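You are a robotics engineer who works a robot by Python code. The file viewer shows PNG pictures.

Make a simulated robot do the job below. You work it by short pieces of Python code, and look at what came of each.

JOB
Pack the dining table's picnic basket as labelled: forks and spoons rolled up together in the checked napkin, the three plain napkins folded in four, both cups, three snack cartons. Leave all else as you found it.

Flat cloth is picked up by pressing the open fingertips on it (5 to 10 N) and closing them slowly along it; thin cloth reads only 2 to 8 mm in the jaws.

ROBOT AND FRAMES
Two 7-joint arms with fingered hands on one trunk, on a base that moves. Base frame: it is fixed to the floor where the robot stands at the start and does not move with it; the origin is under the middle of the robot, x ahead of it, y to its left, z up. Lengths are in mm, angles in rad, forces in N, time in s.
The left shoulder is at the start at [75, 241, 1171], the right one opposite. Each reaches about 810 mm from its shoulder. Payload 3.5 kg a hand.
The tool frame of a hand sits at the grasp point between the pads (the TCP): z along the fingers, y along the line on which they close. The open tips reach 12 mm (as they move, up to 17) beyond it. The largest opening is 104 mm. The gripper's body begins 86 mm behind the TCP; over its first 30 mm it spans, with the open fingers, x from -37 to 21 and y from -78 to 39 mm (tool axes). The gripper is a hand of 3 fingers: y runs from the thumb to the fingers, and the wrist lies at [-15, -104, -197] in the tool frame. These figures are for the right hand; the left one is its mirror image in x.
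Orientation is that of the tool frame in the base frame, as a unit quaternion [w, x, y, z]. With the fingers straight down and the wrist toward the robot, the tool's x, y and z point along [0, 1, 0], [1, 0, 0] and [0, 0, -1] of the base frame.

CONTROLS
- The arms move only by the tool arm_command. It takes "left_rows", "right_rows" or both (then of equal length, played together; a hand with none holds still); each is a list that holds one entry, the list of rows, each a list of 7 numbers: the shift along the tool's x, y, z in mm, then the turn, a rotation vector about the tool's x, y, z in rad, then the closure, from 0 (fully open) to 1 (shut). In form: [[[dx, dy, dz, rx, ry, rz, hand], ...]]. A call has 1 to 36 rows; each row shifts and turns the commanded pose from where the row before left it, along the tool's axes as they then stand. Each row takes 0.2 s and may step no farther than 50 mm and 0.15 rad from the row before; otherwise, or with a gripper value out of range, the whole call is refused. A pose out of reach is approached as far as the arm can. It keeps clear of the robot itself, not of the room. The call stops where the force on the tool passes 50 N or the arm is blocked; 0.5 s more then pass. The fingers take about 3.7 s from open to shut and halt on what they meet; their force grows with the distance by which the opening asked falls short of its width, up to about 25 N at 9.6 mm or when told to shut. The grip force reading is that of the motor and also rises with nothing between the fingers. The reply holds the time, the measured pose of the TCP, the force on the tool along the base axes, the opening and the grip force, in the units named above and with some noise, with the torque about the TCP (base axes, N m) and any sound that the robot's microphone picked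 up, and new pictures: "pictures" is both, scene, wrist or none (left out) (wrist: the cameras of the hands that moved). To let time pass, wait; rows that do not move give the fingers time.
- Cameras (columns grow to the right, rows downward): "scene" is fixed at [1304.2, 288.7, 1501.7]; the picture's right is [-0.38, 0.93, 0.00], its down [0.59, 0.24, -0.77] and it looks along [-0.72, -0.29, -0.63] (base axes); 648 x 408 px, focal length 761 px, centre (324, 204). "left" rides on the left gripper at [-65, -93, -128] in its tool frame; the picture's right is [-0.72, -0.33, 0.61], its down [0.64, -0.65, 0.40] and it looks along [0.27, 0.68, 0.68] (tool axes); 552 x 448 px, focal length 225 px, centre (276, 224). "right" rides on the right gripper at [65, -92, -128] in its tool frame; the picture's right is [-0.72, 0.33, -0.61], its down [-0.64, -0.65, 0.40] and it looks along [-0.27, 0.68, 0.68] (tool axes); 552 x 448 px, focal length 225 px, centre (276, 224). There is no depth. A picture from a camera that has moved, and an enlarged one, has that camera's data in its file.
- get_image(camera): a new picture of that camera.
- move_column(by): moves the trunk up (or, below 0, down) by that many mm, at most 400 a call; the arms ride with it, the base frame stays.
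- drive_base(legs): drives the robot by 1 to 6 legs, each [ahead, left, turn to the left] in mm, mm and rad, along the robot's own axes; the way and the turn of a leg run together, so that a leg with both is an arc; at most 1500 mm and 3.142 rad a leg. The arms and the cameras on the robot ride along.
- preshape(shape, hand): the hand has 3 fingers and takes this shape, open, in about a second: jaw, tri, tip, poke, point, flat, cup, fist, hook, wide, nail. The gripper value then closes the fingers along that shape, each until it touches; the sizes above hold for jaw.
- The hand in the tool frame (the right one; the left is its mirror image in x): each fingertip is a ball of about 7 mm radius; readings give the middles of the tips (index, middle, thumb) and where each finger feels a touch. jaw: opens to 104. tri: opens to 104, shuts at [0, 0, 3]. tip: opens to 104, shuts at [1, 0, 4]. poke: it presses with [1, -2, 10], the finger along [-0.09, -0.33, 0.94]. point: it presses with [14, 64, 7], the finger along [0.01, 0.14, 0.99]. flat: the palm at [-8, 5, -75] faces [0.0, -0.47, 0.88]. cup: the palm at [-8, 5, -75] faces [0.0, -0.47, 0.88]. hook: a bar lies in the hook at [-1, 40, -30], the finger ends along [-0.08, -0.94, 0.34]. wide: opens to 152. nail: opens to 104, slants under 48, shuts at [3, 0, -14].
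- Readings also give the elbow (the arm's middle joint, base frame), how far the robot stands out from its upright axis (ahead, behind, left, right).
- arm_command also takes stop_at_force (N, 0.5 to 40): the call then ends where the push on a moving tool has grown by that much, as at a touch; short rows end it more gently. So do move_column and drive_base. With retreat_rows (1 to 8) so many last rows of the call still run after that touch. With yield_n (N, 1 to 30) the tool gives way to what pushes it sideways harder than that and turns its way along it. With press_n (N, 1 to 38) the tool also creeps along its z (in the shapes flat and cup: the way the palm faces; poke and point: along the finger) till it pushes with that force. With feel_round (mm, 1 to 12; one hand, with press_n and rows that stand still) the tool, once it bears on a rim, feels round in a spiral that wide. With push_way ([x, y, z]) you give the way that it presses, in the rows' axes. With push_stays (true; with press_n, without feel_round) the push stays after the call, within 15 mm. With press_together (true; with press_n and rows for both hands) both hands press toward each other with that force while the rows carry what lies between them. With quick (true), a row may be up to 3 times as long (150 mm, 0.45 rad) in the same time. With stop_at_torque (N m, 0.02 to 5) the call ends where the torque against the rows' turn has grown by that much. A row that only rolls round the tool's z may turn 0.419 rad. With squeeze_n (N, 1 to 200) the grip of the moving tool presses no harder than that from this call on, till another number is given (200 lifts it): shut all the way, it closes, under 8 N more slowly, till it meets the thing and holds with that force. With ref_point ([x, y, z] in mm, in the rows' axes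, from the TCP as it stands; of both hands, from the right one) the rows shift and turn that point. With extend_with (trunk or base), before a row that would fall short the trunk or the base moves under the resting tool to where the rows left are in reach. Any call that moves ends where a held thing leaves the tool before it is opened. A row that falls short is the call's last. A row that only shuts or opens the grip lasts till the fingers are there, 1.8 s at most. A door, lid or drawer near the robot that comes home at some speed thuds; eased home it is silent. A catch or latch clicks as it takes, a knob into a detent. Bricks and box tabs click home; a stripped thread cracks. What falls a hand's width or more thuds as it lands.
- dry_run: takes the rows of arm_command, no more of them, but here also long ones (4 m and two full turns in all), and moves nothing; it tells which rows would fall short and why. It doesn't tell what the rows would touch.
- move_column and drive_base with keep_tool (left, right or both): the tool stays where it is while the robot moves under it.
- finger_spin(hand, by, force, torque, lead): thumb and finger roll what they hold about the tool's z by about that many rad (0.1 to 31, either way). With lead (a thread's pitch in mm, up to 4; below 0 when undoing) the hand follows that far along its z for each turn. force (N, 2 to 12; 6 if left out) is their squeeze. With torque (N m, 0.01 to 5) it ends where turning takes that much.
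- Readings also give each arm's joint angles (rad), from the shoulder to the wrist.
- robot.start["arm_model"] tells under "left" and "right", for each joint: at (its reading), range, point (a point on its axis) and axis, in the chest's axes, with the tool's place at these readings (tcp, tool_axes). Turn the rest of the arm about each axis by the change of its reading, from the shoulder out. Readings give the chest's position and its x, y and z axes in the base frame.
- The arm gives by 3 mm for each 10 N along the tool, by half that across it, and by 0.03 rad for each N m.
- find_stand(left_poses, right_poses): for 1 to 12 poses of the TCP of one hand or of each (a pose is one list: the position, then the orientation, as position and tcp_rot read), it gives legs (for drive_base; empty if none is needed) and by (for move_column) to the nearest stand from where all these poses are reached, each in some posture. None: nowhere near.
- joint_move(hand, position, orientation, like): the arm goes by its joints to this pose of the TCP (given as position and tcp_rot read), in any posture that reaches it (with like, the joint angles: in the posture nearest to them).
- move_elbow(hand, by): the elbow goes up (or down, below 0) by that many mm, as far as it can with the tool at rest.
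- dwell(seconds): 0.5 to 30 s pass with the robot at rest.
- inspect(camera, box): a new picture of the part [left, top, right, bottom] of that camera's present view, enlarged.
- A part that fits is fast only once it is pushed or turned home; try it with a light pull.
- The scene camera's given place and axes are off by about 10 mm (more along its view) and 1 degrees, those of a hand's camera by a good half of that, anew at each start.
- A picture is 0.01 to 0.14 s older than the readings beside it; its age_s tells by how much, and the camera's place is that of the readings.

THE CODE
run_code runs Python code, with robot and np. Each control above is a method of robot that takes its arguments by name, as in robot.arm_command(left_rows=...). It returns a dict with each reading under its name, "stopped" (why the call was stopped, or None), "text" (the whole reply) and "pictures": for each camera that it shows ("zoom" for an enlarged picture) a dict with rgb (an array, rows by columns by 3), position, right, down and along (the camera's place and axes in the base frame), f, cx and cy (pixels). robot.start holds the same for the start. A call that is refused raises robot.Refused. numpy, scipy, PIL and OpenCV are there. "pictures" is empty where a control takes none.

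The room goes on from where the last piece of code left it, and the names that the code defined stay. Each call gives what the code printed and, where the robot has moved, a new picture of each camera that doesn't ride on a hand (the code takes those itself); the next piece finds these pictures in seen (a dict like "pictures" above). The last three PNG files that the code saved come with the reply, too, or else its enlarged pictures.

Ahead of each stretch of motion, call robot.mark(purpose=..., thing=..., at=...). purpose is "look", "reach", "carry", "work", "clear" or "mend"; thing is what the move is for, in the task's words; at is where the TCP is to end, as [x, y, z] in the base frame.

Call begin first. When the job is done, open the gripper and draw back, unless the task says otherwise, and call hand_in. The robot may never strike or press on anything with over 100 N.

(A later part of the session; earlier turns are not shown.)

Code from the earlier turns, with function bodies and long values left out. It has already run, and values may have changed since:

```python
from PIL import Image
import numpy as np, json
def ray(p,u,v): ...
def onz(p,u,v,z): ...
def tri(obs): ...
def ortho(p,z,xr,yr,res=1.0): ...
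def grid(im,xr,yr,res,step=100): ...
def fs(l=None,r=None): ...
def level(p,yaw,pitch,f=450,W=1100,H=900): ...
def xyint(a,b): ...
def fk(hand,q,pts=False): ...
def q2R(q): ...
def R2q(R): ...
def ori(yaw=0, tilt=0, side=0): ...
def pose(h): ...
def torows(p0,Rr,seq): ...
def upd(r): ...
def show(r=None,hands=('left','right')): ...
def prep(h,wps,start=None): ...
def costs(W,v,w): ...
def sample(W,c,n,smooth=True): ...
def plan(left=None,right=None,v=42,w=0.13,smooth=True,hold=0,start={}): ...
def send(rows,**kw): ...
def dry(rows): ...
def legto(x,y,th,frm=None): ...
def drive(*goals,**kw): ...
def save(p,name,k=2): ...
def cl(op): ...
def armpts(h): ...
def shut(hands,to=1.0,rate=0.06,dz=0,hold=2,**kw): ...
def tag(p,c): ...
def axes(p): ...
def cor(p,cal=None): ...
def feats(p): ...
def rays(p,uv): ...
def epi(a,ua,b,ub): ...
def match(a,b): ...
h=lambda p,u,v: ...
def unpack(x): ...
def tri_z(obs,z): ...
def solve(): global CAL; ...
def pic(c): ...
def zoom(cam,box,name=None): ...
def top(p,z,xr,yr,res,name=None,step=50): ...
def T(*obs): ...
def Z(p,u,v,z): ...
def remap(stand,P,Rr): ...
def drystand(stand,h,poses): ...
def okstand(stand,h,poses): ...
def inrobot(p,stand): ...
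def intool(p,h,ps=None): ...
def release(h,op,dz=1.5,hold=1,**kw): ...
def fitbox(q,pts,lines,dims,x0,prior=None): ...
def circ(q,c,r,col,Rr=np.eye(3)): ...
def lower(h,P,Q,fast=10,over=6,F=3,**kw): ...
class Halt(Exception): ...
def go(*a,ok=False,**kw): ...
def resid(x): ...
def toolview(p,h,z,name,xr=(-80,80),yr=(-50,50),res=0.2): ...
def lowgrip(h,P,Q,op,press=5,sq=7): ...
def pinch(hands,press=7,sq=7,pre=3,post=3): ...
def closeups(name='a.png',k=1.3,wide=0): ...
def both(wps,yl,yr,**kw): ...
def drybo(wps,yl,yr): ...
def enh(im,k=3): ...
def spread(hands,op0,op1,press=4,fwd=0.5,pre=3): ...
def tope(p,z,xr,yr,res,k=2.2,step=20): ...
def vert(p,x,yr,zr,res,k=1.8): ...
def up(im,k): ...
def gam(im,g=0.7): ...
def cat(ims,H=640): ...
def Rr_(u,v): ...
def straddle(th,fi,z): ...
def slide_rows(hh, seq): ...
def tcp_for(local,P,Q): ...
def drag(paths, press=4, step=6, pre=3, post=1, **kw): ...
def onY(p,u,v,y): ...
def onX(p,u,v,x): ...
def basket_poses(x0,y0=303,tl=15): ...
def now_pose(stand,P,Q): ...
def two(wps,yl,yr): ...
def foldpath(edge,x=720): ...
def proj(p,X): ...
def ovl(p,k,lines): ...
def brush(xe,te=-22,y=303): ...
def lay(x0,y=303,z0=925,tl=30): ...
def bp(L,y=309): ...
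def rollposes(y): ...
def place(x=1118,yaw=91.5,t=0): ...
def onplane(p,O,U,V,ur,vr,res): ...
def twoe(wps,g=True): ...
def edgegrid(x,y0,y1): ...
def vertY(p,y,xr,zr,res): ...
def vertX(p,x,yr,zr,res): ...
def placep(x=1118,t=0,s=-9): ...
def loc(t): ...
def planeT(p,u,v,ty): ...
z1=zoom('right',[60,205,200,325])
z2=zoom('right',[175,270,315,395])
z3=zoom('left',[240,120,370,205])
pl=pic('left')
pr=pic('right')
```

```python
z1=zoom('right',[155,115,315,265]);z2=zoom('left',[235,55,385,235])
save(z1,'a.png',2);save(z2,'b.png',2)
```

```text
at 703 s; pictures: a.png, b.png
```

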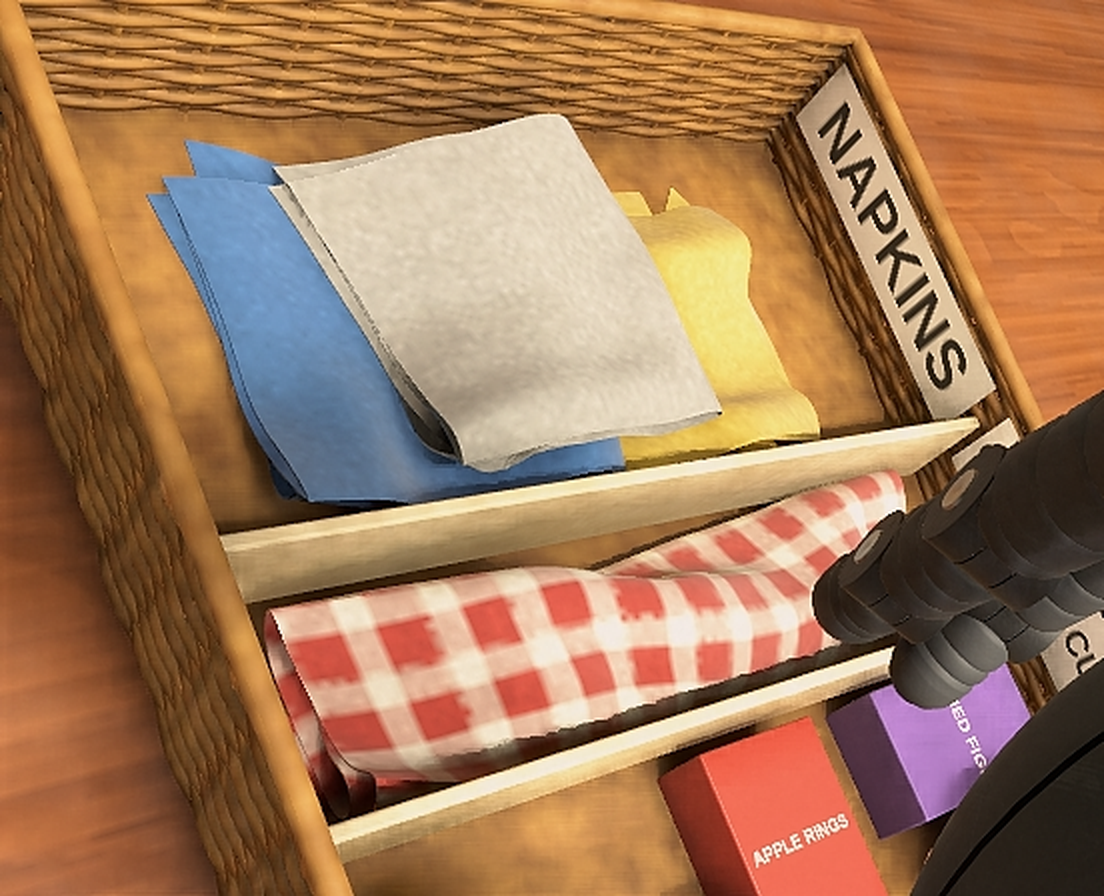

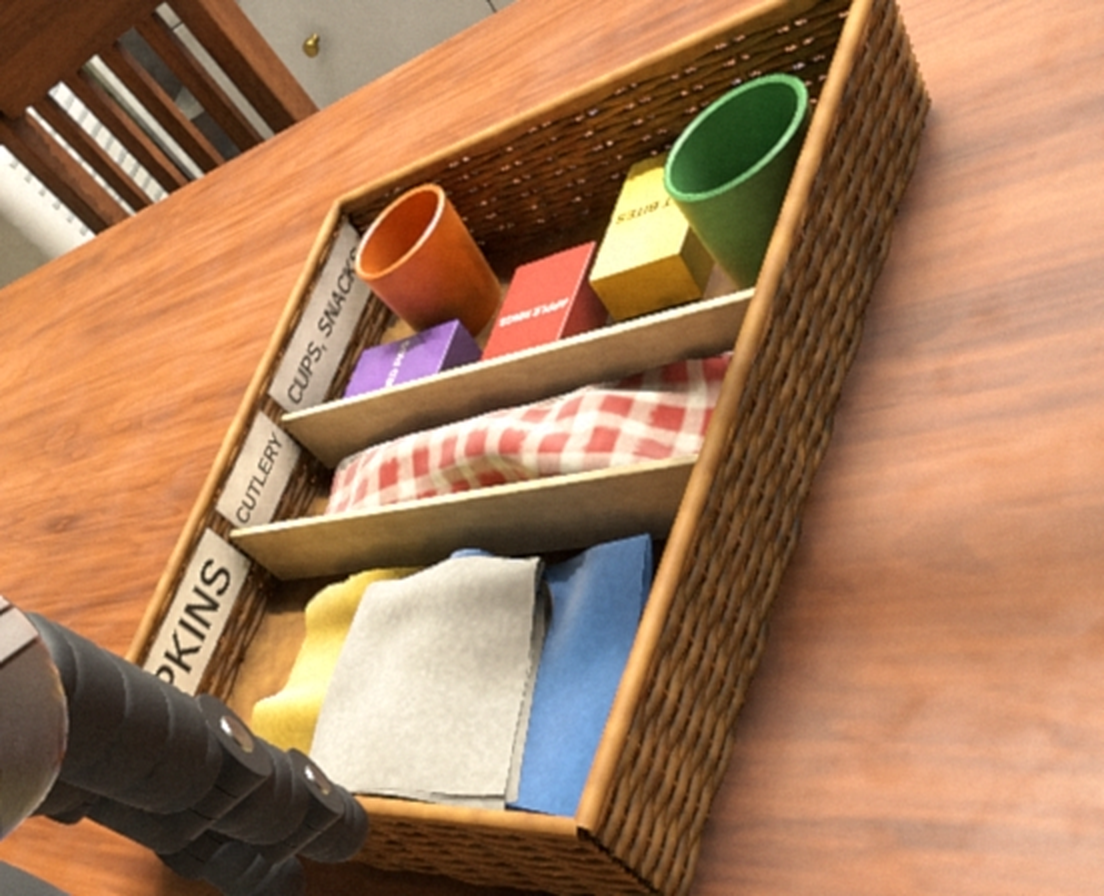

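Request:
hand_in()

```text
Handed in.
```

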